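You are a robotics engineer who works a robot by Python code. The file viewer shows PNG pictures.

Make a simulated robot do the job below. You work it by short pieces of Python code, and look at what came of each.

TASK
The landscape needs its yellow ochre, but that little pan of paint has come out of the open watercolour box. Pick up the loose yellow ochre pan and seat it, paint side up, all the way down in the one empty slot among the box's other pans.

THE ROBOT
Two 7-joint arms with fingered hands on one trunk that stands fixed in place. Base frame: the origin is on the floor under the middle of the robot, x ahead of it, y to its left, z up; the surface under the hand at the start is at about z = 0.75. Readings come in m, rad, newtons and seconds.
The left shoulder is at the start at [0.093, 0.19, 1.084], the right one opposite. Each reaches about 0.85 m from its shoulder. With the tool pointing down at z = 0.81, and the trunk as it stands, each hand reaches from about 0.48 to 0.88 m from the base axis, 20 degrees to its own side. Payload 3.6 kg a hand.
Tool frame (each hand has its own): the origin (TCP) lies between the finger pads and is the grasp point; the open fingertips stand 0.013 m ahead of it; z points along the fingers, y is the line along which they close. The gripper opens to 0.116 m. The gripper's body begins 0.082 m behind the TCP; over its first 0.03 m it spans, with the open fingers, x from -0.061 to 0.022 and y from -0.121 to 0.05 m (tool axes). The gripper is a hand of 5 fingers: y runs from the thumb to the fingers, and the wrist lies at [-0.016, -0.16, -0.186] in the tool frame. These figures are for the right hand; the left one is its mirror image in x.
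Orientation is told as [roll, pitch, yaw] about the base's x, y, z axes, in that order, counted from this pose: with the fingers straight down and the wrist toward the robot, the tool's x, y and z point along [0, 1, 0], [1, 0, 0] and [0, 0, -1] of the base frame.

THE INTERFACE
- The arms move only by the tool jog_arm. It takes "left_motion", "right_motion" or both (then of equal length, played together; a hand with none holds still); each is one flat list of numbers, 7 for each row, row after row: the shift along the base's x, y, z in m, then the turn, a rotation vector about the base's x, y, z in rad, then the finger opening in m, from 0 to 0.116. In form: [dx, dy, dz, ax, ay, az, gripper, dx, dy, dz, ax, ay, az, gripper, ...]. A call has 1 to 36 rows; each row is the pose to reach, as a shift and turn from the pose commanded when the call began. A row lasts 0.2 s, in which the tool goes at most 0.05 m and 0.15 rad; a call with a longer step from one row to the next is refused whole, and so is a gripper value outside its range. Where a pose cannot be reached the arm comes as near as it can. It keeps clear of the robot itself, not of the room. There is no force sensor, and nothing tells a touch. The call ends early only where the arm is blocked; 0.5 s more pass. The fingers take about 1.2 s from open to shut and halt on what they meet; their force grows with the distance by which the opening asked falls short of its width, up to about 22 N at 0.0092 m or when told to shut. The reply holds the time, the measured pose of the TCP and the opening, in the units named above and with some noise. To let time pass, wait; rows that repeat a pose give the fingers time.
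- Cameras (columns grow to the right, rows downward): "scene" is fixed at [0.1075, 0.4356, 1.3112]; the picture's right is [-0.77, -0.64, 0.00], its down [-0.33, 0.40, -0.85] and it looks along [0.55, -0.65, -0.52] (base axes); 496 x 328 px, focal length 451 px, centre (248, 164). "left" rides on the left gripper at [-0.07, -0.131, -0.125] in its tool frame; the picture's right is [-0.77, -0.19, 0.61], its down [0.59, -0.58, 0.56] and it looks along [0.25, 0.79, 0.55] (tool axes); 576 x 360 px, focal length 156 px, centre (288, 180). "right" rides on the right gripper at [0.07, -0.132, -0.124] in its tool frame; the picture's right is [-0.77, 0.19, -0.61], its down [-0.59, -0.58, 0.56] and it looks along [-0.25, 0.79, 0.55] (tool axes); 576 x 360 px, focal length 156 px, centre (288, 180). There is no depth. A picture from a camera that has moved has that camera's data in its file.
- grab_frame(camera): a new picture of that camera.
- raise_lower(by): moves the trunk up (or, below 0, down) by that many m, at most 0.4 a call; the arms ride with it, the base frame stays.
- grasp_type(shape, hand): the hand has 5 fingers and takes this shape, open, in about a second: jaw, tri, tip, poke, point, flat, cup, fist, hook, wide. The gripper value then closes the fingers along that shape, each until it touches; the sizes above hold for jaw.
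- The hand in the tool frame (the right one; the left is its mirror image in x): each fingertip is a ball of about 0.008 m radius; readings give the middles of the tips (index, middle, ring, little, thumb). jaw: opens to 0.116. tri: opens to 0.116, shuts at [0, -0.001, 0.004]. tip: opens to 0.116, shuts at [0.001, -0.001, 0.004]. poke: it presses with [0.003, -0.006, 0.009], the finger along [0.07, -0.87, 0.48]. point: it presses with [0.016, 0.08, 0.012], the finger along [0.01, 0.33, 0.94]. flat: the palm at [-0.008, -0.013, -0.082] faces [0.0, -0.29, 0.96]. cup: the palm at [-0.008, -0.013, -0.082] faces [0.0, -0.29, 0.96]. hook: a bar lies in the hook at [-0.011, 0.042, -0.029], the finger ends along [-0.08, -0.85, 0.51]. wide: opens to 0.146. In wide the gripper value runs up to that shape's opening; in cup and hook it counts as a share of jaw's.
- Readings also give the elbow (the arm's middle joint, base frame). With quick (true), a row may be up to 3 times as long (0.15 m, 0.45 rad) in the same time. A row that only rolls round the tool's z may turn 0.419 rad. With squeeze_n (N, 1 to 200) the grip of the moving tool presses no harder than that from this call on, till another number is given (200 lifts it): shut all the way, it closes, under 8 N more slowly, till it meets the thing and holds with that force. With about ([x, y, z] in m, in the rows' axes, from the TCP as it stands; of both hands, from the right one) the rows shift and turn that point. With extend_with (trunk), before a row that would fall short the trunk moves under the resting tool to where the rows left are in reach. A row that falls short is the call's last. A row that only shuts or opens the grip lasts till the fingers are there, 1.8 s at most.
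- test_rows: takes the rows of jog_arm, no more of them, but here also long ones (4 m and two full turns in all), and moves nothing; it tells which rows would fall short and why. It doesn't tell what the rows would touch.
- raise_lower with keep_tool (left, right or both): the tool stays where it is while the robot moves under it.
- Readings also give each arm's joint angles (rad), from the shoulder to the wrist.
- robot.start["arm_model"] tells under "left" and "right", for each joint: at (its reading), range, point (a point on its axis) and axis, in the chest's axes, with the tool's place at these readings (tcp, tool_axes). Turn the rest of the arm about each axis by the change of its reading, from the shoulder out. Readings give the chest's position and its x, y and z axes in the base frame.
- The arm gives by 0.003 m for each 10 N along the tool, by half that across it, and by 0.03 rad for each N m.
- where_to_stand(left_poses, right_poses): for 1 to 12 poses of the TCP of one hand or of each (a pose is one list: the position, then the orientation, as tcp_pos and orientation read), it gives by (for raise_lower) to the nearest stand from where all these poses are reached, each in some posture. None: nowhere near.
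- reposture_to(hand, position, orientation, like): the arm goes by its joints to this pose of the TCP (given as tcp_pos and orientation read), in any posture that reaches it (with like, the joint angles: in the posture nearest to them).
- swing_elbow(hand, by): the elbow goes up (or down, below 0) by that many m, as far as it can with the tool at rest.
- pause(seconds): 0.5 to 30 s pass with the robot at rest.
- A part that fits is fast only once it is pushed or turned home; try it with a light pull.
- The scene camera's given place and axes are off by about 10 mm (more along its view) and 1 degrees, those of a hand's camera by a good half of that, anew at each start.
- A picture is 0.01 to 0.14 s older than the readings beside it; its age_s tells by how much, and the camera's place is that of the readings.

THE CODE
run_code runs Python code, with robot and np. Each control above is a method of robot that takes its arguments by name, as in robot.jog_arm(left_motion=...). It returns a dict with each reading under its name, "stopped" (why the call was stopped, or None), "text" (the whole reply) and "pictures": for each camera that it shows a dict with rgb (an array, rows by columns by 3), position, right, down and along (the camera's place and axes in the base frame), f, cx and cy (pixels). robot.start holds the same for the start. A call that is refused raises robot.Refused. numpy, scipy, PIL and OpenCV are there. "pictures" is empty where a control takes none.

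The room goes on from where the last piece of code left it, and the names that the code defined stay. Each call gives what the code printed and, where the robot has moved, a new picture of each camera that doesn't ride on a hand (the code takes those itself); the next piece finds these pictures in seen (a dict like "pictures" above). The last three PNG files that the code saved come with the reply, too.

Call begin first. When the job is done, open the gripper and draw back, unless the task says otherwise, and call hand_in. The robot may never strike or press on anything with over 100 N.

Request:
begin()

```text
The code runs in /workdir/runs/start0.
time_s: 0.0
left_tcp_pos: [0.5608, 0.2166, 1.0177]
left_orientation: [0.0, 0.0, 0.0]
left_gripper_width: 0.1155
left_shape: jaw
left_fingertips: [[-0.0092, 0.0659, 0.0055], [0.01, 0.0654, 0.0054], [0.0281, 0.0655, -0.0005], [0.0441, 0.0653, -0.0199], [-0.0006, -0.0669, 0.0045]]
left_joint angles: [0.988, 0.796, 0.044, 2.166, 0.731, -2.005, 0.599]
left_elbow: [0.32, 0.3682, 0.9645]
right_tcp_pos: [0.5445, -0.2461, 0.9789]
right_orientation: [0.001, -0.001, 0.001]
right_gripper_width: 0.116
right_shape: jaw
right_fingertips: [[0.0092, 0.0662, 0.0049], [-0.01, 0.0659, 0.0049], [-0.0277, 0.0658, 0.0006], [-0.044, 0.0659, -0.0206], [0.0004, -0.0671, 0.0042]]
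right_joint angles: [0.768, 1.108, -0.024, 2.241, 0.915, -1.684, 0.768]
right_elbow: [0.2451, -0.4463, 0.9915]
trunk travel left (down, up): [-0.275, 0.487]
chest position: [0.056, 0.0002, 1.0822]
chest axes: [[0.9826, -0.0002, -0.1858], [0.0002, 1.0, 0.0001], [0.1858, -0.0001, 0.9826]]
at 0 s; pictures: scene
```

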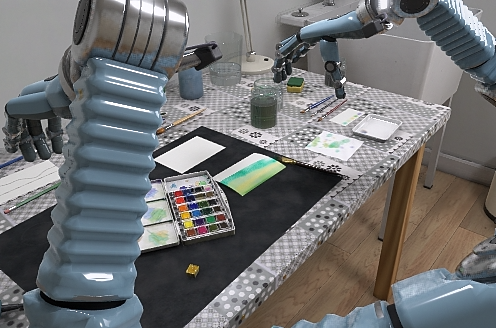

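```python
from PIL import Image
import cv2
def save(p,name,scale=1,crop=None):
    a=p['rgb'] if isinstance(p,dict) else p
    if crop: a=a[crop[1]:crop[3],crop[0]:crop[2]]
    im=Image.fromarray(np.asarray(a).astype(np.uint8))
    if scale!=1: im=im.resize((int(im.width*scale),int(im.height*scale)),Image.BICUBIC)
    im.save(name)
def grab(c):
    r=robot.grab_frame(camera=c); return r['pictures'][c]
S0=robot.start['pictures']['scene']
print({k:v for k,v in S0.items() if k!='rgb'})
L=grab('left');R=grab('right')
for p in (L,R): print({k:v for k,v in p.items() if k!='rgb'})
save(S0,'s.png',5,(130,150,290,300));save(L,'l.png',2);save(R,'r.png',2)
print(robot.start['arm_model'])
print(robot.start.keys())
```

```text
{'position': array([0.1075, 0.4356, 1.3112]), 'right': array([-0.7668, -0.6419,  0.    ]), 'down': array([-0.3348,  0.4   , -0.8532]), 'along': array([ 0.5476, -0.6542, -0.5216]), 'f': 450.6, 'cx': 248.0, 'cy': 164.0, 'age_s': 0.028}
{'position': array([0.4304, 0.1482, 1.1446]), 'right': array([-0.1882, -0.7691, -0.6108]), 'down': array([-0.5772,  0.5898, -0.5648]), 'along': array([ 0.7946,  0.2462, -0.555 ]), 'f': 155.6, 'cx': 288.0, 'cy': 180.0, 'age_s': 0.052}
{'position': array([ 0.4131, -0.1755,  1.1034]), 'right': array([ 0.1883, -0.7686,  0.6115]), 'down': array([-0.5763, -0.5906, -0.5648]), 'along': array([ 0.7953, -0.246 , -0.5541]), 'f': 155.6, 'cx': 288.0, 'cy': 180.0, 'age_s': 0.031}
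{'left': {'at': [0.98733, 0.79517, 0.04311, 2.1663, 0.73129, -2.00556, 0.59935], 'range': [[-1.15192, 2.96706], [-0.40143, 2.56563], [-2.56563, 2.56563], [0.03491, 2.51327], [-2.86234, 2.86234], [-2.00713, 2.00713], [-3.00197, 3.00197]], 'point': [[0.0196, 0.1246, 0.0], [0.0363, 0.19, 0.0086], [0.1051, 0.2459, -0.0215], [0.2811, 0.3701, -0.0681], [0.3102, 0.3338, 0.0167], [0.3159, 0.2336, 0.1848], [0.3629, 0.2336, 0.1563]], 'axis': [[0.0001, -0.9554, -0.2955], [0.5506, -0.2466, 0.7975], [-0.7345, -0.5971, 0.3224], [0.4201, -0.7732, -0.4751], [-0.0292, 0.5117, -0.8587], [-0.2931, -0.8257, -0.482], [-0.8544, 0.0, 0.5196]], 'slides': [False, False, False, False, False, False, False], 'tcp': [0.5078, 0.2174, 0.0315], 'tool_axes': [[0.0, 1.0, 0.0], [0.9826, 0.0, 0.1856], [0.1856, 0.0, -0.9826]]}, 'right': {'at': [0.76864, 1.10863, -0.02374, 2.2403, 0.9149, -1.68407, 0.76742], 'range': [[-1.15192, 2.96706], [-0.40143, 2.56563], [-2.56563, 2.56563], [0.03491, 2.51327], [-2.86234, 2.86234], [-2.00713, 2.00713], [-3.00197, 3.00197]], 'point': [[0.0196, -0.1245, 0.0], [0.0335, -0.1909, 0.0054], [0.0785, -0.2693, -0.0189], [0.2046, -0.4459, -0.0569], [0.2541, -0.3975, 0.0106], [0.3079, -0.2623, 0.1416], [0.3549, -0.2623, 0.1131]], 'axis': [[-0.0001, -0.9553, 0.2956], [-0.7186, -0.2055, -0.6644], [0.4801, -0.8377, -0.2602], [-0.4859, -0.501, 0.7162], [0.2746, 0.6904, 0.6693], [0.3612, -0.7191, 0.5936], [0.8544, 0.0002, -0.5197]], 'slides': [False, False, False, False, False, False, False], 'tcp': [0.4998, -0.2461, -0.0118], 'tool_axes': [[-0.0006, 1.0, -0.0006], [0.9826, 0.0007, 0.1855], [0.1855, -0.0005, -0.9826]]}}
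dict_keys(['stopped', 'text', 'time_s', 'left_tcp_pos', 'left_orientation', 'left_gripper_width', 'left_shape', 'left_fingertips', 'left_joint angles', 'left_elbow', 'right_tcp_pos', 'right_orientation', 'right_gripper_width', 'right_shape', 'right_fingertips', 'right_joint angles', 'right_elbow', 'trunk travel left (down, up)', 'chest position', 'chest axes', 'pictures', 'arm_model'])
at 0 s; pictures: s.png, l.png, r.png
```

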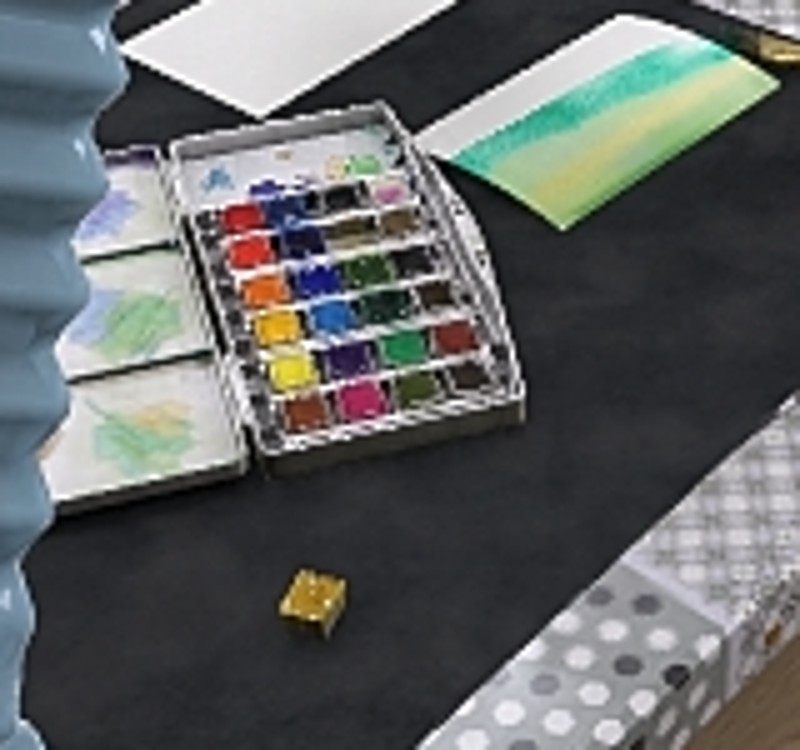

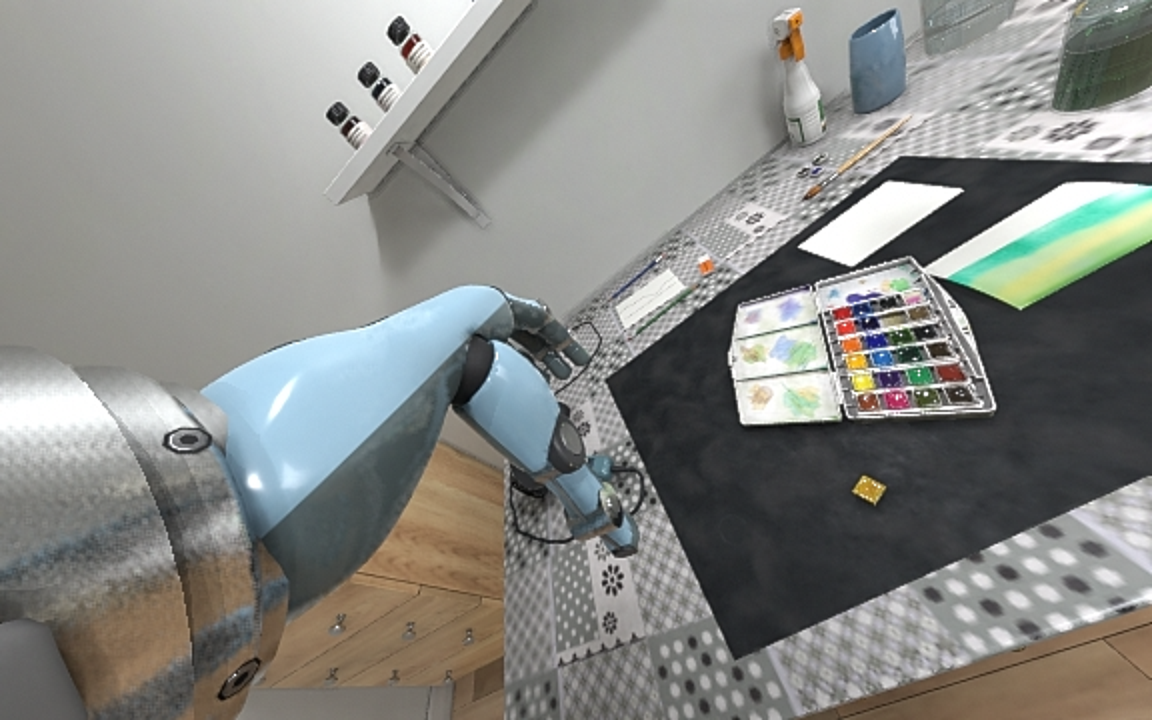

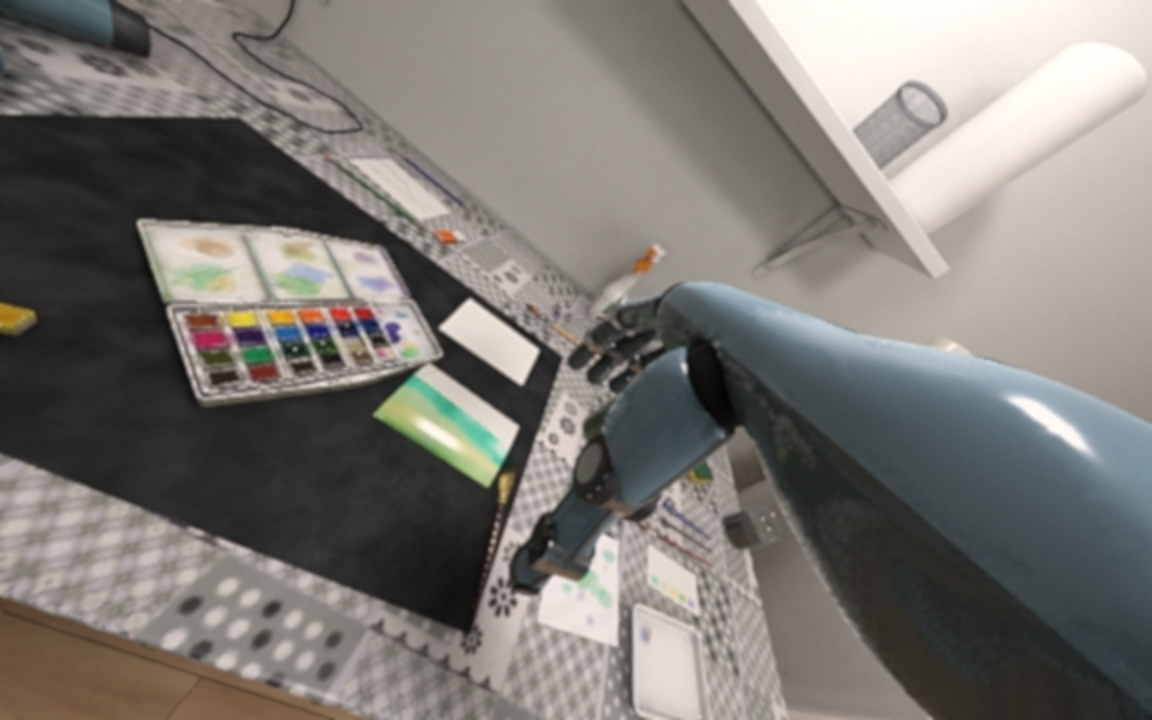

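```python
def ray(p,u,v):
    d=p['along']+p['right']*(u-p['cx'])/p['f']+p['down']*(v-p['cy'])/p['f']
    return d/np.linalg.norm(d)
def bp(p,u,v,z):
    d=ray(p,u,v);o=np.array(p['position']);return o+d*(z-o[2])/d[2]
def proj(p,X):
    d=np.array(X)-p['position'];z=d@p['along']
    return np.stack([p['cx']+p['f']*(d@p['right'])/z,p['cy']+p['f']*(d@p['down'])/z],-1)
def tri(obs):
    A=np.zeros((3,3));b=np.zeros(3)
    for p,u,v in obs:
        d=ray(p,u,v);M=np.eye(3)-np.outer(d,d);A+=M;b+=M@p['position']
    X=np.linalg.solve(A,b)
    return X,[np.round(proj(p,X)-[u,v],1) for p,u,v in obs]
np.set_printoptions(precision=4,suppress=True,linewidth=150)
print('pan',tri([(S0,130+314/5,150+595/5),(L,869/2,488/2),(R,8/2,316/2)]))
print('slot',tri([(S0,130+350/5,150+230/5),(L,893/2,316/2),(R,360/2,356/2)]))
print('magenta',tri([(S0,130+362/5,150+402/5),(L,897/2,398/2),(R,209/2,338/2)]))
print('yel',tri([(S0,130+291/5,150+371/5),(L,862/2,381/2),(R,244/2,319/2)]))
print('red',tri([(S0,130+243/5,150+216/5),(L,842/2,313/2),(R,364/2,314/2)]))
save(L,'l.png',8,(400,120,510,260))
```

```text
pan (array([0.5271, 0.0812, 0.7765]), [array([-2.1,  0.9]), array([5.3, 2.2]), array([ 3.8, -2.3])])
slot (array([ 0.6572, -0.0697,  0.7716]), [array([0. , 4.6]), array([ 6. , -0.8]), array([ 2.7, -5. ])])
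magenta (array([0.5771, 0.008 , 0.7837]), [array([-1.9,  1.2]), array([5.2, 1.1]), array([ 2.3, -2.2])])
yel (array([0.6087, 0.012 , 0.7825]), [array([-1.4,  1.8]), array([4.2, 0.2]), array([ 1.6, -2.3])])
red (array([ 0.6911, -0.0406,  0.7831]), [array([-1.1,  2.9]), array([ 3.5, -1.3]), array([ 0.7, -2.1])])
at 0 s; pictures: l.png
```

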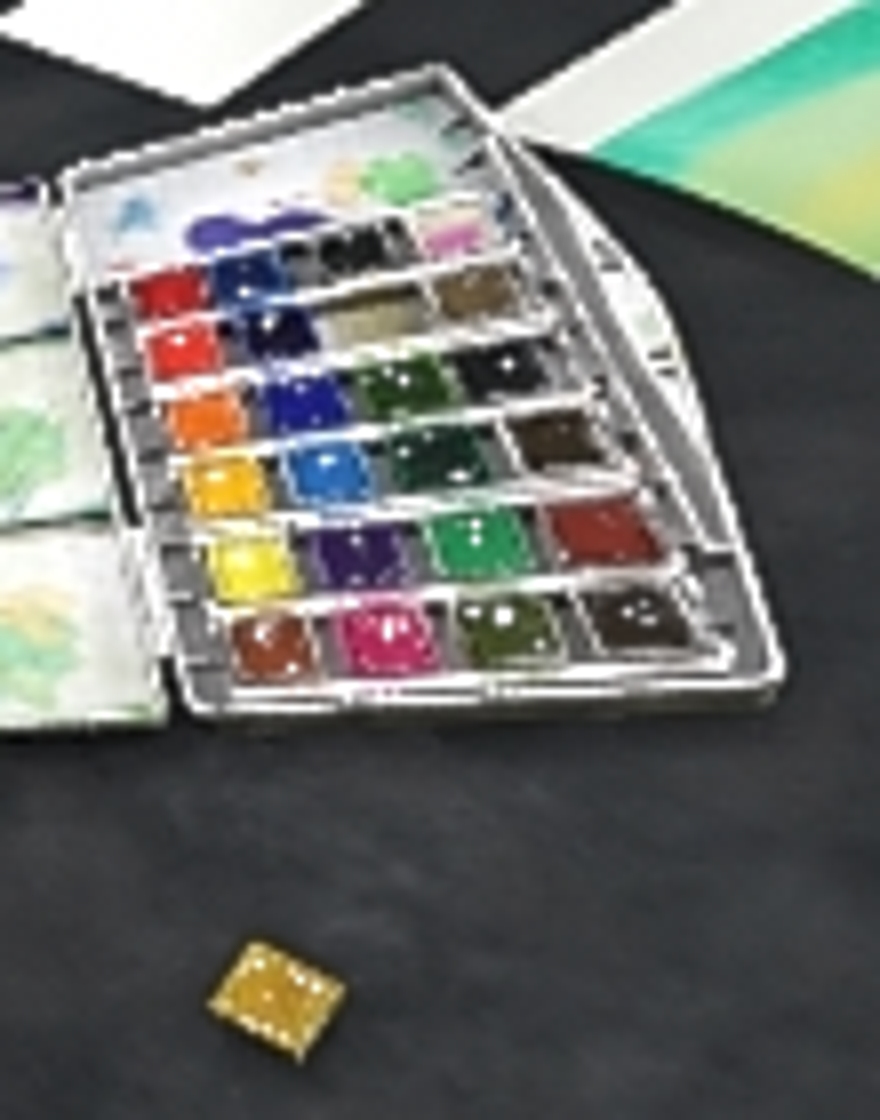

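```python
from scipy.spatial.transform import Rotation as Rot
R0=np.array([[0,1,0],[1,0,0],[0,0,-1.]]).T
def o2R(o): return Rot.from_euler('xyz',o).as_matrix()@R0
def R2o(R): return Rot.from_matrix(R@R0.T).as_euler('xyz')
ST={'r':robot.start}
GR={'left':0.116,'right':0.116}
def upd(r):
    if 'left_tcp_pos' in r: ST['r']=r
    if r.get('stopped'): print('STOPPED',r['stopped'])
    return r
def pose(h):
    r=ST['r'];return np.array(r[h+'_tcp_pos']),o2R(r[h+'_orientation'])
def rows_to(h,p,R,g=None,step=0.03,astep=0.1,nmin=1):
    p0,Rc=pose(h)
    d=np.array(p)-p0 if p is not None else np.zeros(3)
    rv=Rot.from_matrix(R@Rc.T).as_rotvec() if R is not None else np.zeros(3)
    n=int(max(nmin,np.ceil(np.linalg.norm(d)/step),np.ceil(np.linalg.norm(rv)/astep)))
    g=GR[h] if g is None else g
    return [list(d*(i+1)/n)+list(rv*(i+1)/n)+[g] for i in range(n)]
def flat(rows): return [float(x) for r in rows for x in r]
def move(h,p=None,o=None,g=None,step=0.03,astep=0.1,**kw):
    R=None if o is None else (o if np.ndim(o)==2 else o2R(o))
    rows=rows_to(h,p,R,g,step,astep)
    if g is not None: GR[h]=g
    r=upd(robot.jog_arm(**{h+'_motion':flat(rows)},**kw))
    return r
def test(h,p=None,o=None,g=None):
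    R=None if o is None else (o if np.ndim(o)==2 else o2R(o))
    r=robot.test_rows(**{h+'_motion':flat(rows_to(h,p,R,g))})
    return r['text']
def show(h):
    r=ST['r'];print(h,r[h+'_tcp_pos'],r[h+'_orientation'],r[h+'_gripper_width'],'q',r[h+'_joint angles'],'elb',r[h+'_elbow'],'t',r['time_s'])
V=[]
def view(c='left'):
    r=robot.grab_frame(camera=c);upd(r);p=dict(r['pictures'][c])
    p['cam']=c
    if c!='scene':
        p['tp'],p['tR']=pose(c);p['tips']=np.array(ST['r'][c+'_fingertips'])
    V.append(p);return p
p=view();print(robot.grab_frame(camera='left')['text'])
print(test('left',[0.60,0.17,0.90],[0,0,0]))
r=move('left',[0.60,0.17,0.90],[0,0,0]);print(r['text'])
p=view();save(p,'l.png',2)
```

```text
taken
every row is in reach
left fingertips at the last pose, as now bent (base frame): [[0.666, 0.162, 0.896], [0.666, 0.181, 0.897], [0.666, 0.199, 0.902], [0.666, 0.215, 0.922], [0.533, 0.171, 0.898]]
time_s: 1.5
left_tcp_pos: [0.5985, 0.1702, 0.8998]
left_orientation: [0.0, 0.001, 0.0]
left_gripper_width: 0.1155
left_shape: jaw
left_fingertips: [[-0.0092, 0.0659, 0.0055], [0.01, 0.0654, 0.0054], [0.0281, 0.0655, -0.0005], [0.0441, 0.0653, -0.0199], [-0.0006, -0.0669, 0.0045]]
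left_joint angles: [0.838, 0.813, -0.304, 2.11, 0.55, -1.642, 0.775]
left_elbow: [0.2909, 0.3808, 0.9274]
right_tcp_pos: [0.5448, -0.2462, 0.9788]
right_orientation: [0.001, -0.001, 0.001]
right_gripper_width: 0.116
right_shape: jaw
right_fingertips: [[0.0092, 0.0662, 0.0049], [-0.01, 0.0659, 0.0049], [-0.0277, 0.0658, 0.0006], [-0.044, 0.0659, -0.0206], [0.0004, -0.0671, 0.0042]]
right_joint angles: [0.771, 1.11, -0.023, 2.239, 0.916, -1.684, 0.768]
right_elbow: [0.2479, -0.4486, 0.9863]
left joints allow a turn about the tool's z of: [1.92, -0.524]
trunk travel left (down, up): [-0.275, 0.487]
chest position: [0.0557, -0.0012, 1.0824]
chest axes: [[0.9825, 0.0, -0.1864], [0.0, 1.0, 0.0001], [0.1864, -0.0001, 0.9825]]
at 2 s; pictures: scene, l.png
```

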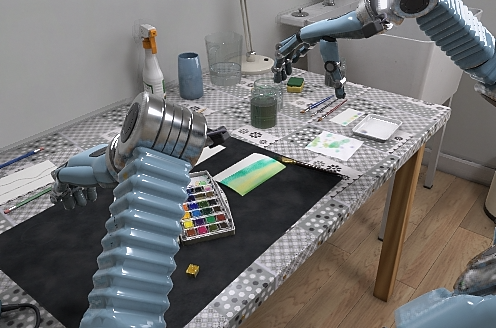

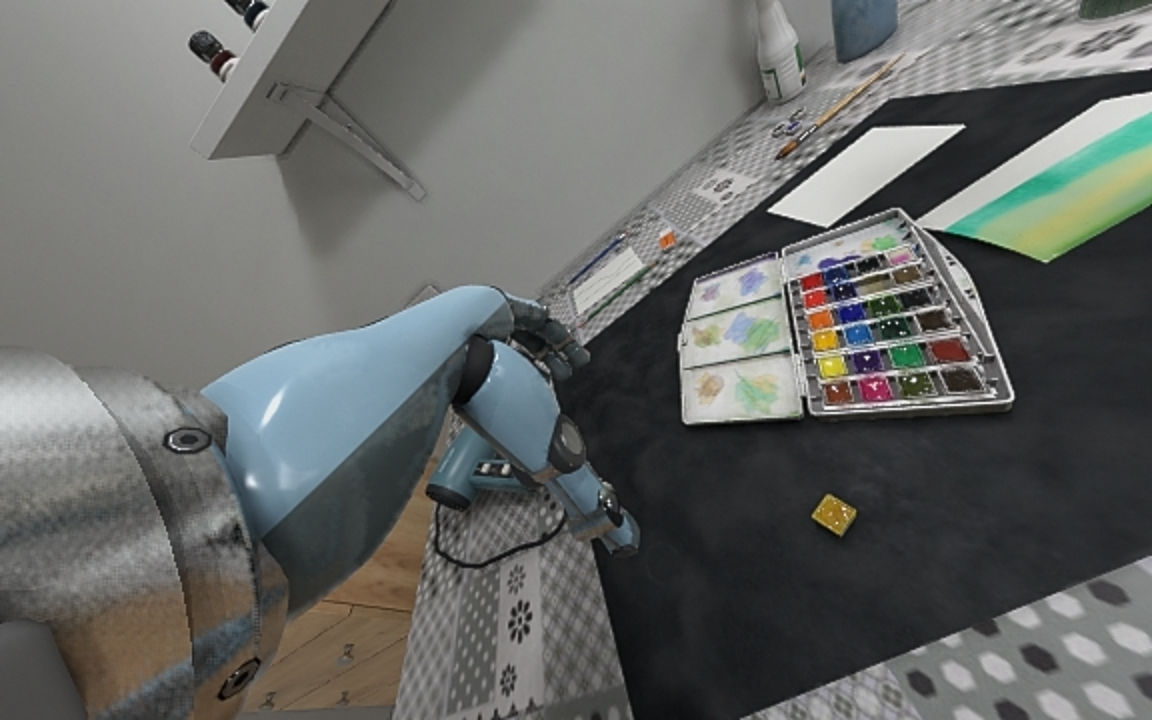

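```python
for i,(p_,o_) in enumerate([([0.62,0.16,0.835],[0,0,0]),([0.62,0.09,0.84],[0,0,-0.5]),([0.72,0.02,0.84],[0,0,0])]):
    print(test('left',p_,o_)[:200])
    move('left',p_,o_);robot.pause(seconds=0.5);p=view();show('left');save(p,f'l{i}.png',2)
```

```text
every row is in reach
left fingertips at the last pose, as now bent (base frame): [[0.688, 0.152, 0.832], [0.688, 0.171, 0.832], [0.688, 0.189, 0.837], [0.688, 0.205, 0.857], [0.555, 0.161, 0.833]]
left [0.6212, 0.1599, 0.8367] [0.0, 0.001, 0.0] 0.1155 q [0.77, 0.747, -0.393, 1.993, 0.419, -1.478, 0.764] elb [0.2802, 0.365, 0.9019] t 2.7
every row is in reach
left fingertips at the last pose, as now bent (base frame): [[0.674, 0.051, 0.835], [0.683, 0.068, 0.835], [0.692, 0.084, 0.84], [0.699, 0.098, 0.86], [0.562, 0.123, 0.836]]
left [0.6193, 0.0905, 0.8392] [0.003, 0.002, -0.5] 0.1155 q [0.833, 0.768, -0.429, 1.888, 0.782, -1.218, 0.337] elb [0.2929, 0.3675, 0.9166] t 4.9
every row is in reach
left fingertips at the last pose, as now bent (base frame): [[0.787, 0.011, 0.836], [0.787, 0.03, 0.836], [0.787, 0.048, 0.841], [0.787, 0.064, 0.861], [0.654, 0.02, 0.837]]
left [0.7218, 0.0177, 0.8412] [-0.001, -0.006, -0.008] 0.1155 q [1.141, 0.377, -0.574, 1.424, 0.251, -1.377, 0.791] elb [0.3641, 0.2273, 0.9322] t 7.1
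at 8 s; pictures: scene, l0.png, l1.png, l2.png
```

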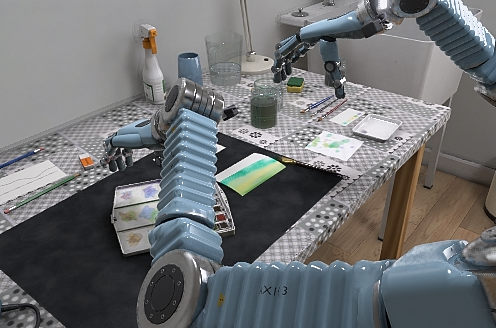

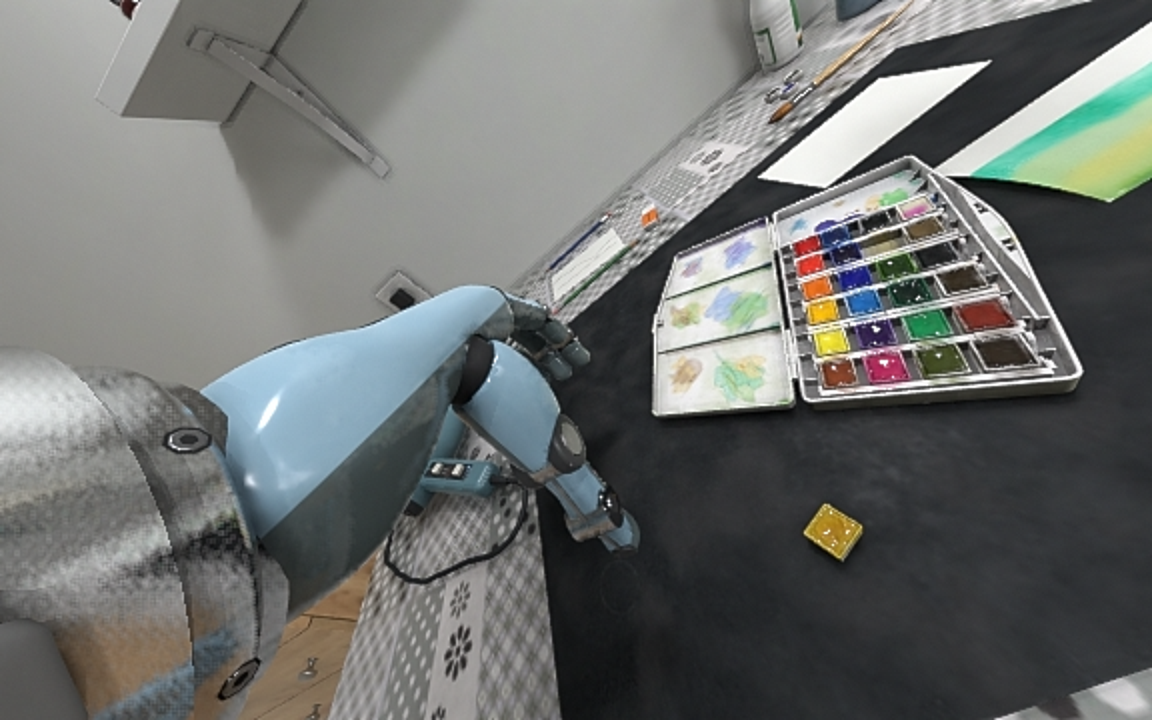

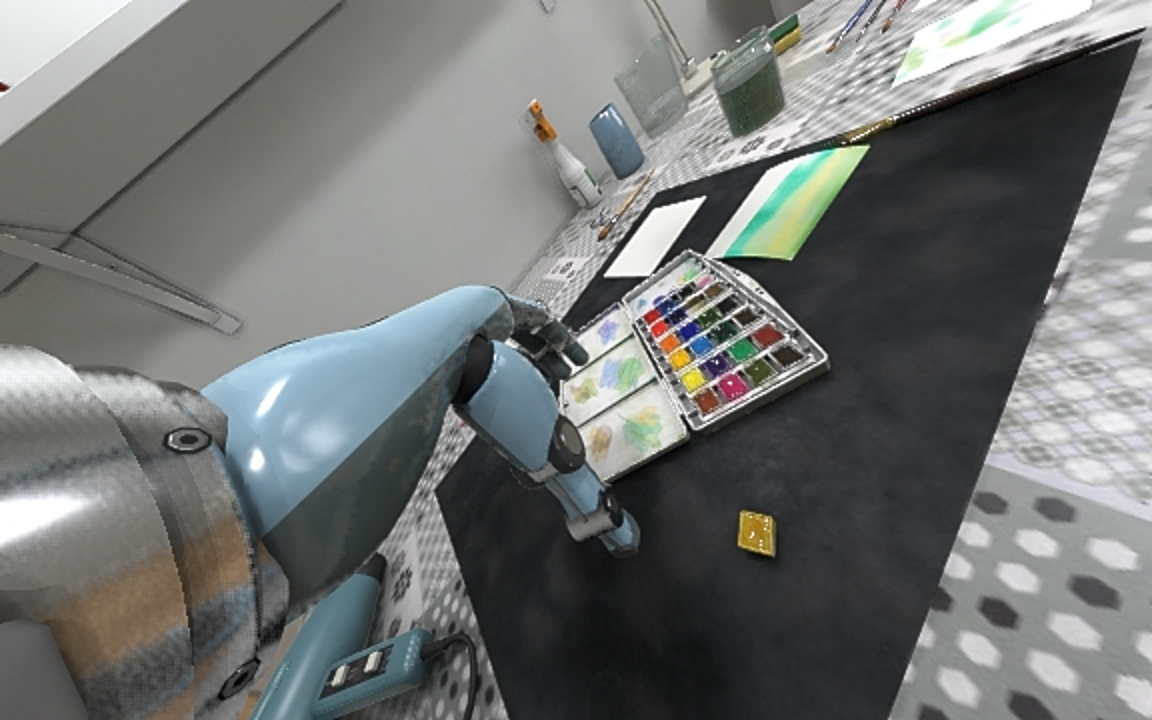

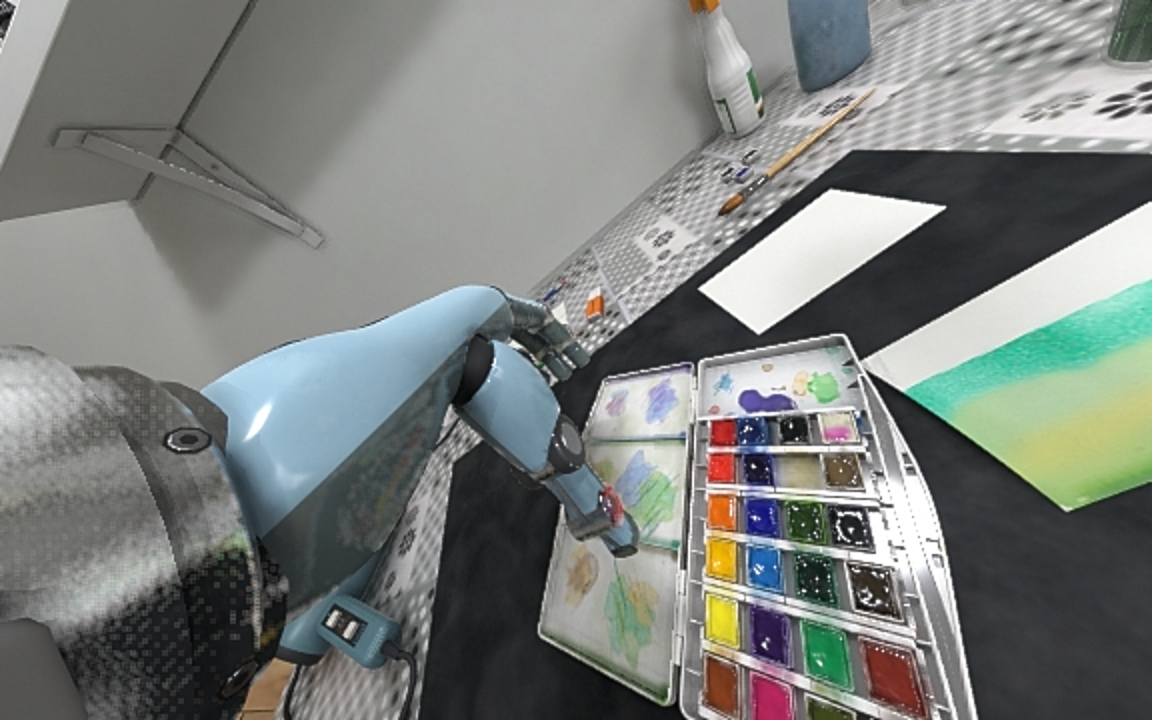

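```python
for i,(p_,o_) in enumerate([([0.75,0.0,0.835],[0,0,0]),([0.70,-0.06,0.835],[0,0,-0.6])]):
    print(test('left',p_,o_)[:100])
    move('left',p_,o_);robot.pause(seconds=0.5);p=view();show('left')
def rect(p,x0,x1,y0,y1,z,res):
    # image up = +x, image left = +y
    xs=np.arange(x1,x0,-res);ys=np.arange(y1,y0,-res)
    X=np.stack(list(np.meshgrid(xs,ys,indexing='ij'))+[np.full((len(xs),len(ys)),z)],-1)
    uv=proj(p,X).astype(np.float32)
    return cv2.remap(np.ascontiguousarray(p['rgb']),uv[...,0]-0.5,uv[...,1]-0.5,cv2.INTER_CUBIC)
ims=[rect(p,0.45,0.85,-0.2,0.2,0.77,0.001) for p in V]
while len(ims)<8: ims.append(ims[0]*0)
save(np.vstack([np.hstack(ims[:4]),np.hstack(ims[4:8])]),'a.png')
save(V[-2],'b.png',5,(320,180,520,360));save(V[-1],'c.png',5,(280,160,480,360))
```

```text
every row is in reach
left fingertips at the last pose, as now bent (base frame): [[0.815, -0.006, 0
left [0.7477, 0.0005, 0.8336] [-0.002, 0.003, 0.011] 0.1155 q [1.22, 0.304, -0.581, 1.222, 0.234, -1.295, 0.789] elb [0.376, 0.1982, 0.9497] t 8.5
every row is in reach
left fingertips at the last pose, as now bent (base frame): [[0.751, -0.103, 0
left [0.7013, -0.0578, 0.836] [0.003, 0.0, -0.6] 0.1155 q [1.175, 0.403, -0.602, 1.337, 0.707, -1.087, 0.229] elb [0.369, 0.2331, 0.9462] t 10.7
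at 11 s; pictures: scene, a.png, b.png, c.png
```

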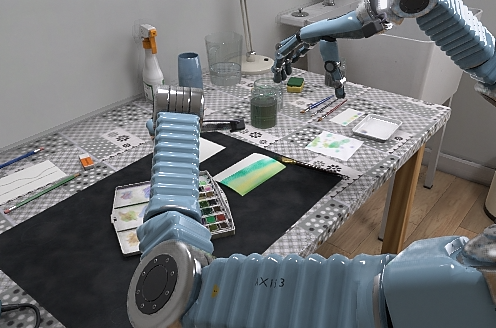

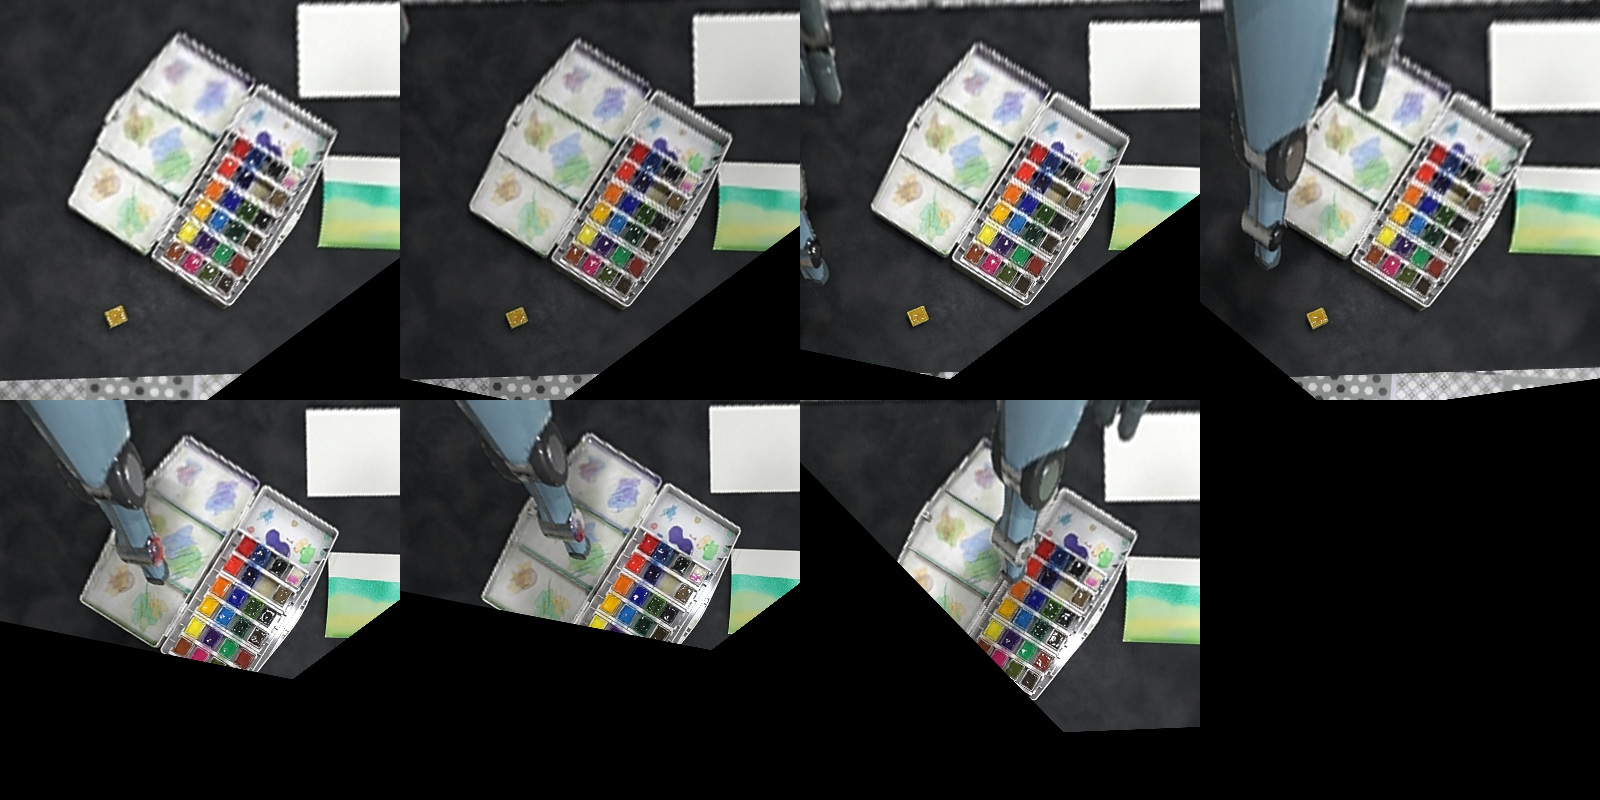

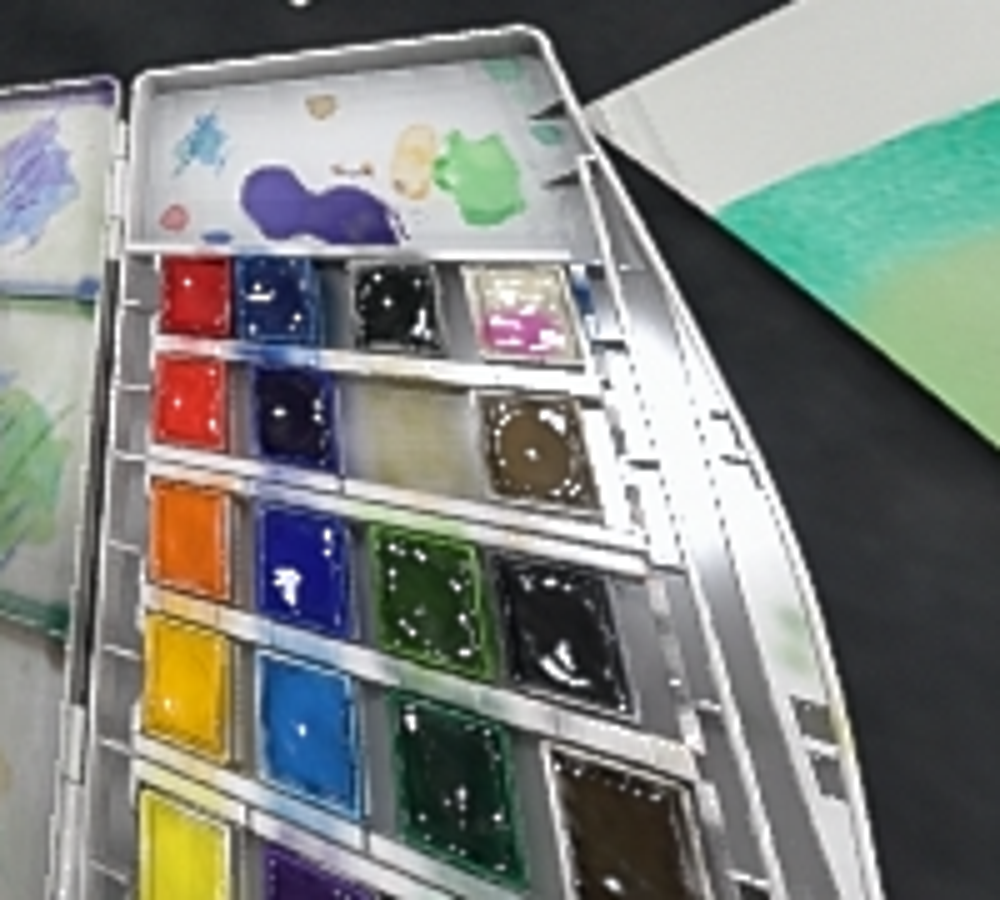

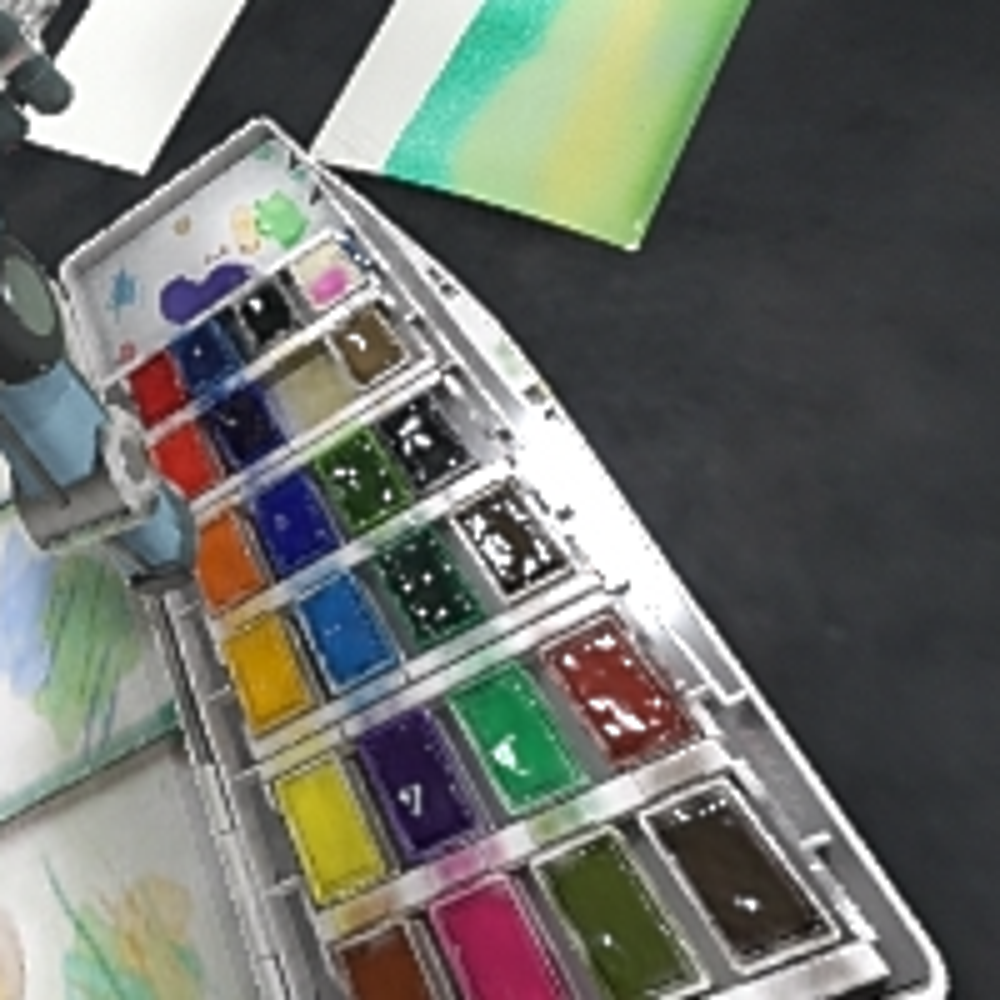

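```python
for i,(p_,o_) in enumerate([([0.66,0.03,0.88],[0,0.4,-0.3]),([0.68,0.10,0.90],[0,-0.35,-0.2]),([0.64,0.08,0.88],[0.45,0,-0.2]),([0.60,0.02,0.87],[-0.4,0.1,-0.2]),([0.60,0.10,0.87],[0,0.2,0.35])]):
    t=test('left',p_,o_);print(t[:300])
    if not t.startswith('every'): continue
    move('left',p_,o_);robot.pause(seconds=0.6);p=view();show('left')
print(len(V))
ims=[rect(p,0.45,0.85,-0.2,0.2,0.765,0.001) for p in V[7:]]
while len(ims)<6: ims.append(ims[0]*0)
save(np.vstack([np.hstack(ims[:3]),np.hstack(ims[3:6])]),'a.png')
```

```text
every row is in reach
left fingertips at the last pose, as now bent (base frame): [[0.714, 0.004, 0.85], [0.719, 0.022, 0.85], [0.727, 0.038, 0.854], [0.739, 0.051, 0.873], [0.6, 0.049, 0.902]]
left [0.6593, 0.029, 0.8795] [0.0, 0.399, -0.297] 0.1155 q [1.33, 0.483, -0.557, 1.319, 0.808, -1.641, 0.457] elb [0.3921, 0.2405, 0.9977] t 12.7
every row is in reach
left fingertips at the last pose, as now bent (base frame): [[0.742, 0.079, 0.918], [0.745, 0.098, 0.918], [0.747, 0.115, 0.923], [0.744, 0.133, 0.942], [0.621, 0.113, 0.874]]
left [0.6821, 0.1022, 0.9019] [0.002, -0.351, -0.21] 0.1155 q [0.817, 0.714, -0.442, 1.93, 0.284, -1.082, 0.7] elb [0.29, 0.3536, 0.9045] t 15.8
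every row is in reach
left fingertips at the last pose, as now bent (base frame): [[0.702, 0.06, 0.87], [0.706, 0.077, 0.878], [0.709, 0.09, 0.891], [0.71, 0.096, 0.916], [0.574, 0.093, 0.875]]
left [0.6388, 0.0802, 0.8777] [0.451, -0.003, -0.196] 0.1155 q [1.105, 0.585, -0.716, 1.881, 0.225, -1.705, 0.564] elb [0.3554, 0.2896, 0.9434] t 17.9
every row is in reach
left fingertips at the last pose, as now bent (base frame): [[0.662, -0.005, 0.863], [0.665, 0.012, 0.856], [0.668, 0.031, 0.853], [0.674, 0.053, 0.865], [0.534, 0.03, 0.874]]
left [0.5999, 0.0211, 0.8715] [-0.402, 0.099, -0.205] 0.1155 q [0.846, 0.489, -0.286, 1.925, 0.661, -1.482, 0.77] elb [0.3069, 0.2975, 0.8786] t 20.8
every row is in reach
left fingertips at the last pose, as now bent (base frame): [[0.663, 0.111, 0.851], [0.656, 0.129, 0.851], [0.651, 0.146, 0.856], [0.649, 0.162, 0.876], [0.538, 0.074, 0.879]]
left [0.6022, 0.098, 0.8698] [0.004, 0.201, 0.354] 0.1155 q [1.054, 0.494, -0.476, 1.861, 0.333, -2.009, 1.068] elb [0.3504, 0.2757, 0.9236] t 23.2
12
at 24 s; pictures: scene, a.png
```

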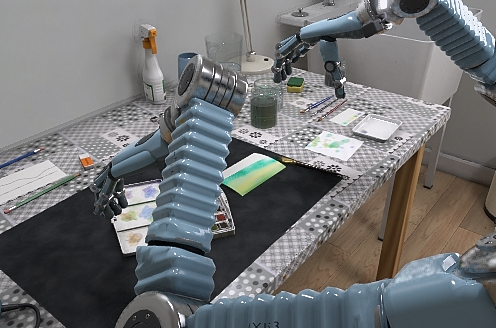

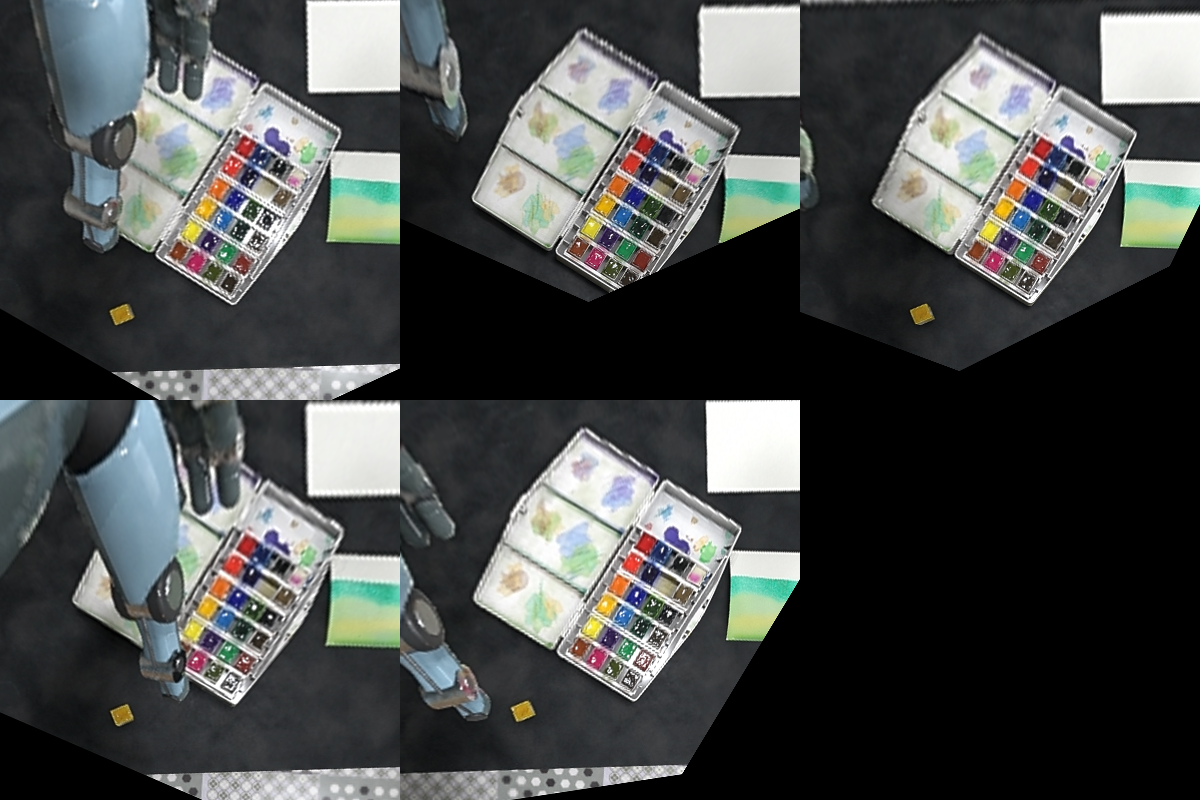

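```python
from scipy.optimize import least_squares
CAL={'left':np.zeros(8),'right':np.zeros(8),'scene':np.zeros(8)}
def cc(p,c=None,dv=None):
    c=CAL[p['cam']] if c is None else c
    A=np.stack([p['right'],p['down'],p['along']],1)
    U,_,Wt=np.linalg.svd(A);A=U@Wt
    pos=np.array(p['position'])+A@c[:3]
    A=A@Rot.from_rotvec(c[3:6]).as_matrix()
    if dv is not None:
        pos=pos+dv[:3];A=Rot.from_rotvec(dv[3:]).as_matrix()@A
    q=dict(p);q.update(position=pos,right=A[:,0],down=A[:,1],along=A[:,2],f=p['f']*(1+c[6]));return q
handmask=np.ones((360,576),np.uint8)*255
cv2.fillPoly(handmask,[np.array([[0,165],[100,180],[235,135],[280,145],[303,175],[295,215],[328,262],[322,285],[300,285],[262,245],[228,212],[195,275],[150,315],[135,360],[0,360]])],0)
def patch(p,X,half,res):
    k=np.arange(-half,half+1)*res
    G=np.stack([X[0]-k[:,None]+0*k[None],X[1]-k[None]+0*k[:,None],np.full((len(k),len(k)),X[2])],-1)
    if ((G-p['position'])@p['along']).min()<0.02: return None,None
    uv=proj(p,G).astype(np.float32)-0.5
    im=cv2.remap(np.ascontiguousarray(p['rgb']),uv[...,0],uv[...,1],cv2.INTER_CUBIC)
    m=cv2.remap(handmask if p['cam']=='left' else (handmask[:,::-1].copy() if p['cam']=='right' else np.full((328,496),255,np.uint8)),uv[...,0],uv[...,1],cv2.INTER_NEAREST)
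    return im,m
def match(pr,pj,X,half=12,srch=12,res=0.001):
    a,ma=patch(pr,X,half,res);b,mb=patch(pj,X,half+srch,res)
    if a is None or b is None or ma.min()==0: return None
    a=cv2.GaussianBlur(a,(0,0),0.9);b=cv2.GaussianBlur(b,(0,0),0.9)
    s=cv2.matchTemplate(b,a,cv2.TM_CCOEFF_NORMED)
    i,j=np.unravel_index(s.argmax(),s.shape)
    if i in(0,2*srch) or j in(0,2*srch) or s[i,j]<0.8: return None
    if mb[i:i+2*half+1,j:j+2*half+1].min()==0: return None
    di=0.5*(s[i-1,j]-s[i+1,j])/(s[i-1,j]-2*s[i,j]+s[i+1,j]);dj=0.5*(s[i,j-1]-s[i,j+1])/(s[i,j-1]-2*s[i,j]+s[i,j+1])
    Y=np.array([X[0]-(i+di-srch)*res,X[1]-(j+dj-srch)*res,X[2]])
    return proj(pj,Y),s[i,j]
def seeds(ref,z,n=60):
    p=cc(V[ref]);im=rect(p,0.35,1.05,-0.45,0.45,z,0.001)
    g=cv2.GaussianBlur(cv2.cvtColor(im,cv2.COLOR_RGB2GRAY),(0,0),1.5)
    c=cv2.goodFeaturesToTrack(g,n,0.02,14,blockSize=9)[:,0]
    return [(ref,np.array([1.05-v*0.001,0.45-u*0.001,z])) for u,v in c]
def build(sd,views,srch,half=12,res=0.001):
    C={j:cc(V[j]) for j in views};T=[]
    for ref,X in sd:
        ob=[(ref,proj(C[ref],X))]
        for j in views:
            if j==ref: continue
            m=match(C[ref],C[j],X,half,srch,res)
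            if m: ob.append((j,m[0]))
        if len(ob)>=5: T.append((ref,X,ob))
    return T
from scipy.sparse import lil_matrix
def BA(T,cam='left',freef=False,pv=None):
    views=sorted({j for t in T for j,_ in t[2]});n=len(T)
    ti=np.array([k for k,t in enumerate(T) for _ in t[2]]);vi=np.array([j for t in T for j,_ in t[2]]);uv=np.array([u for t in T for _,u in t[2]])
    def solveX(c):
        C={j:cc(V[j],c) for j in views}
        A=np.zeros((n,3,3));b=np.zeros((n,3))
        for j in views:
            m=vi==j;p=C[j]
            d=p['along']+np.outer((uv[m,0]-p['cx'])/p['f'],p['right'])+np.outer((uv[m,1]-p['cy'])/p['f'],p['down'])
            d/=np.linalg.norm(d,axis=1)[:,None]
            M=np.eye(3)-d[:,:,None]*d[:,None,:]
            np.add.at(A,ti[m],M);np.add.at(b,ti[m],M@p['position'])
        X=np.linalg.solve(A,b[...,None])[...,0]
        r=np.zeros_like(uv)
        for j in views:
            m=vi==j;r[m]=proj(C[j],X[ti[m]])-uv[m]
        return X,r
    k=7 if freef else 6
    f=lambda c:solveX(np.r_[c,np.zeros(8-k)])[1].ravel()
    s=least_squares(f,CAL[cam][:k],loss='soft_l1',f_scale=0.3,x_scale=0.01)
    c=np.r_[s.x,np.zeros(8-k)];X,r=solveX(c)
    return c,X,r,ti,vi
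import time;t0=time.time()
views=list(range(12))
sd=seeds(2,0.76,90)+seeds(7,0.76,90)+seeds(4,0.76,60)
T=build(sd,views,12);print(len(T))
for it in range(2):
    c,X,r,ti,vi=BA(T);CAL['left']=c
    e=np.linalg.norm(r,axis=1);print(c,np.median(e),len(T),time.time()-t0)
    good=[k for k in range(len(T)) if np.median(e[ti==k])<1.0 and 0.73<X[k,2]<0.79]
    T=build([(T[k][0],X[k]) for k in good],views,4)
c,X,r,ti,vi=BA(T);CAL['left']=c;e=np.linalg.norm(r,axis=1);print(c,np.median(e),len(T))
print([ (j,np.round(r[vi==j].mean(0),2),round(float(np.median(e[vi==j])),2)) for j in views])
print(BA(T,freef=True)[0])
print(np.histogram(X[:,2],bins=np.arange(0.74,0.78,0.002)))
```

```text
145
[-0.0053 -0.0016 -0.0035 -0.0002 -0.0039 -0.0019  0.      0.    ] 0.4345349155260011 145 3.7133896350860596
[-0.0053 -0.0016 -0.0036 -0.0001 -0.004  -0.0015  0.      0.    ] 0.4067981670531243 139 5.288359880447388
[-0.0053 -0.0015 -0.0036  0.0001 -0.004  -0.0015  0.      0.    ] 0.4029144581975841 139
[(0, array([0.07, 0.21]), 0.27), (1, array([-0.16, -0.68]), 0.73), (2, array([-0.14, -0.33]), 0.43), (3, array([0.22, 0.14]), 0.32), (4, array([ 0.2 , -0.29]), 0.39), (5, array([-0.29,  0.35]), 0.45), (6, array([ 0.97, -0.19]), 0.94), (7, array([-0.39, -0.09]), 0.42), (8, array([-0.29,  0.48]), 0.53), (9, array([-0.  ,  0.12]), 0.21), (10, array([ 0.09, -0.  ]), 0.19), (11, array([0.16, 0.43]), 0.55)]
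[-0.0054 -0.0015 -0.0039  0.0004 -0.0034 -0.0016  0.0018  0.    ]
(array([ 0,  0,  0, 10, 16, 16,  8,  5,  7,  3, 11, 53, 10,  0,  0,  0,  0,  0,  0,  0]), array([0.74 , 0.742, 0.744, 0.746, 0.748, 0.75 , 0.752, 0.754, 0.756, 0.758, 0.76 , 0.762, 0.764, 0.766, 0.768, 0.77 , 0.772, 0.774, 0.776, 0.778,
       0.78 ]))
at 24 s; pictures: none, as the robot has not moved
```

```python
for i in range(5):
    r=robot.grab_frame(camera='left');p=r['pictures']['left'];print(list(r.keys())[:6],p['position'],p['along'],p['age_s'])
for i in range(4):
    r=upd(robot.pause(seconds=0.5));show('left')
    r=robot.grab_frame(camera='left');p=r['pictures']['left'];print(p['position'],p['along'],p['age_s'])
ims=[rect(cc(V[j]),0.625,0.705,-0.11,-0.03,0.7635,0.0002) for j in (2,4,5,6,7,8,9,11)]
save(np.vstack([np.hstack(ims[:4]),np.hstack(ims[4:8])]),'a.png')
ims=[rect(cc(V[j]),0.515,0.555,0.06,0.10,0.76,0.0001) for j in (0,1,2,3,7,9,10,11)]
save(np.vstack([np.hstack(ims[:4]),np.hstack(ims[4:8])]),'b.png')
```

```text
['stopped', 'text', 'taken', 'pictures'] [ 0.5287 -0.0027  1.0182] [ 0.5409  0.4645 -0.7012] 0.047
['stopped', 'text', 'taken', 'pictures'] [ 0.5287 -0.0027  1.0182] [ 0.5409  0.4645 -0.7012] 0.047
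['stopped', 'text', 'taken', 'pictures'] [ 0.5287 -0.0027  1.0182] [ 0.5409  0.4645 -0.7012] 0.047
['stopped', 'text', 'taken', 'pictures'] [ 0.5287 -0.0027  1.0182] [ 0.5409  0.4645 -0.7012] 0.047
['stopped', 'text', 'taken', 'pictures'] [ 0.5287 -0.0027  1.0182] [ 0.5409  0.4645 -0.7012] 0.047
left [0.6026, 0.0977, 0.8695] [0.0, 0.201, 0.356] 0.1155 q [1.052, 0.494, -0.475, 1.861, 0.332, -2.005, 1.07] elb [0.3504, 0.2757, 0.9236] t 24.3
[ 0.5287 -0.0026  1.0182] [ 0.5409  0.4646 -0.7012] 0.023
left [0.6026, 0.0977, 0.8695] [0.0, 0.201, 0.356] 0.1155 q [1.052, 0.494, -0.475, 1.861, 0.332, -2.005, 1.07] elb [0.3504, 0.2757, 0.9236] t 24.8
[ 0.5287 -0.0026  1.0182] [ 0.5409  0.4646 -0.7011] 0.032
left [0.6026, 0.0977, 0.8695] [0.0, 0.201, 0.356] 0.1155 q [1.052, 0.494, -0.475, 1.861, 0.332, -2.005, 1.07] elb [0.3504, 0.2757, 0.9236] t 25.3
[ 0.5287 -0.0027  1.0182] [ 0.5409  0.4645 -0.7011] 0.042
left [0.6026, 0.0977, 0.8695] [0.0, 0.201, 0.356] 0.1155 q [1.052, 0.494, -0.475, 1.861, 0.332, -2.005, 1.07] elb [0.3504, 0.2757, 0.9236] t 25.8
[ 0.5287 -0.0027  1.0182] [ 0.541   0.4645 -0.7012] 0.051
at 26 s; pictures: scene, a.png, b.png
```

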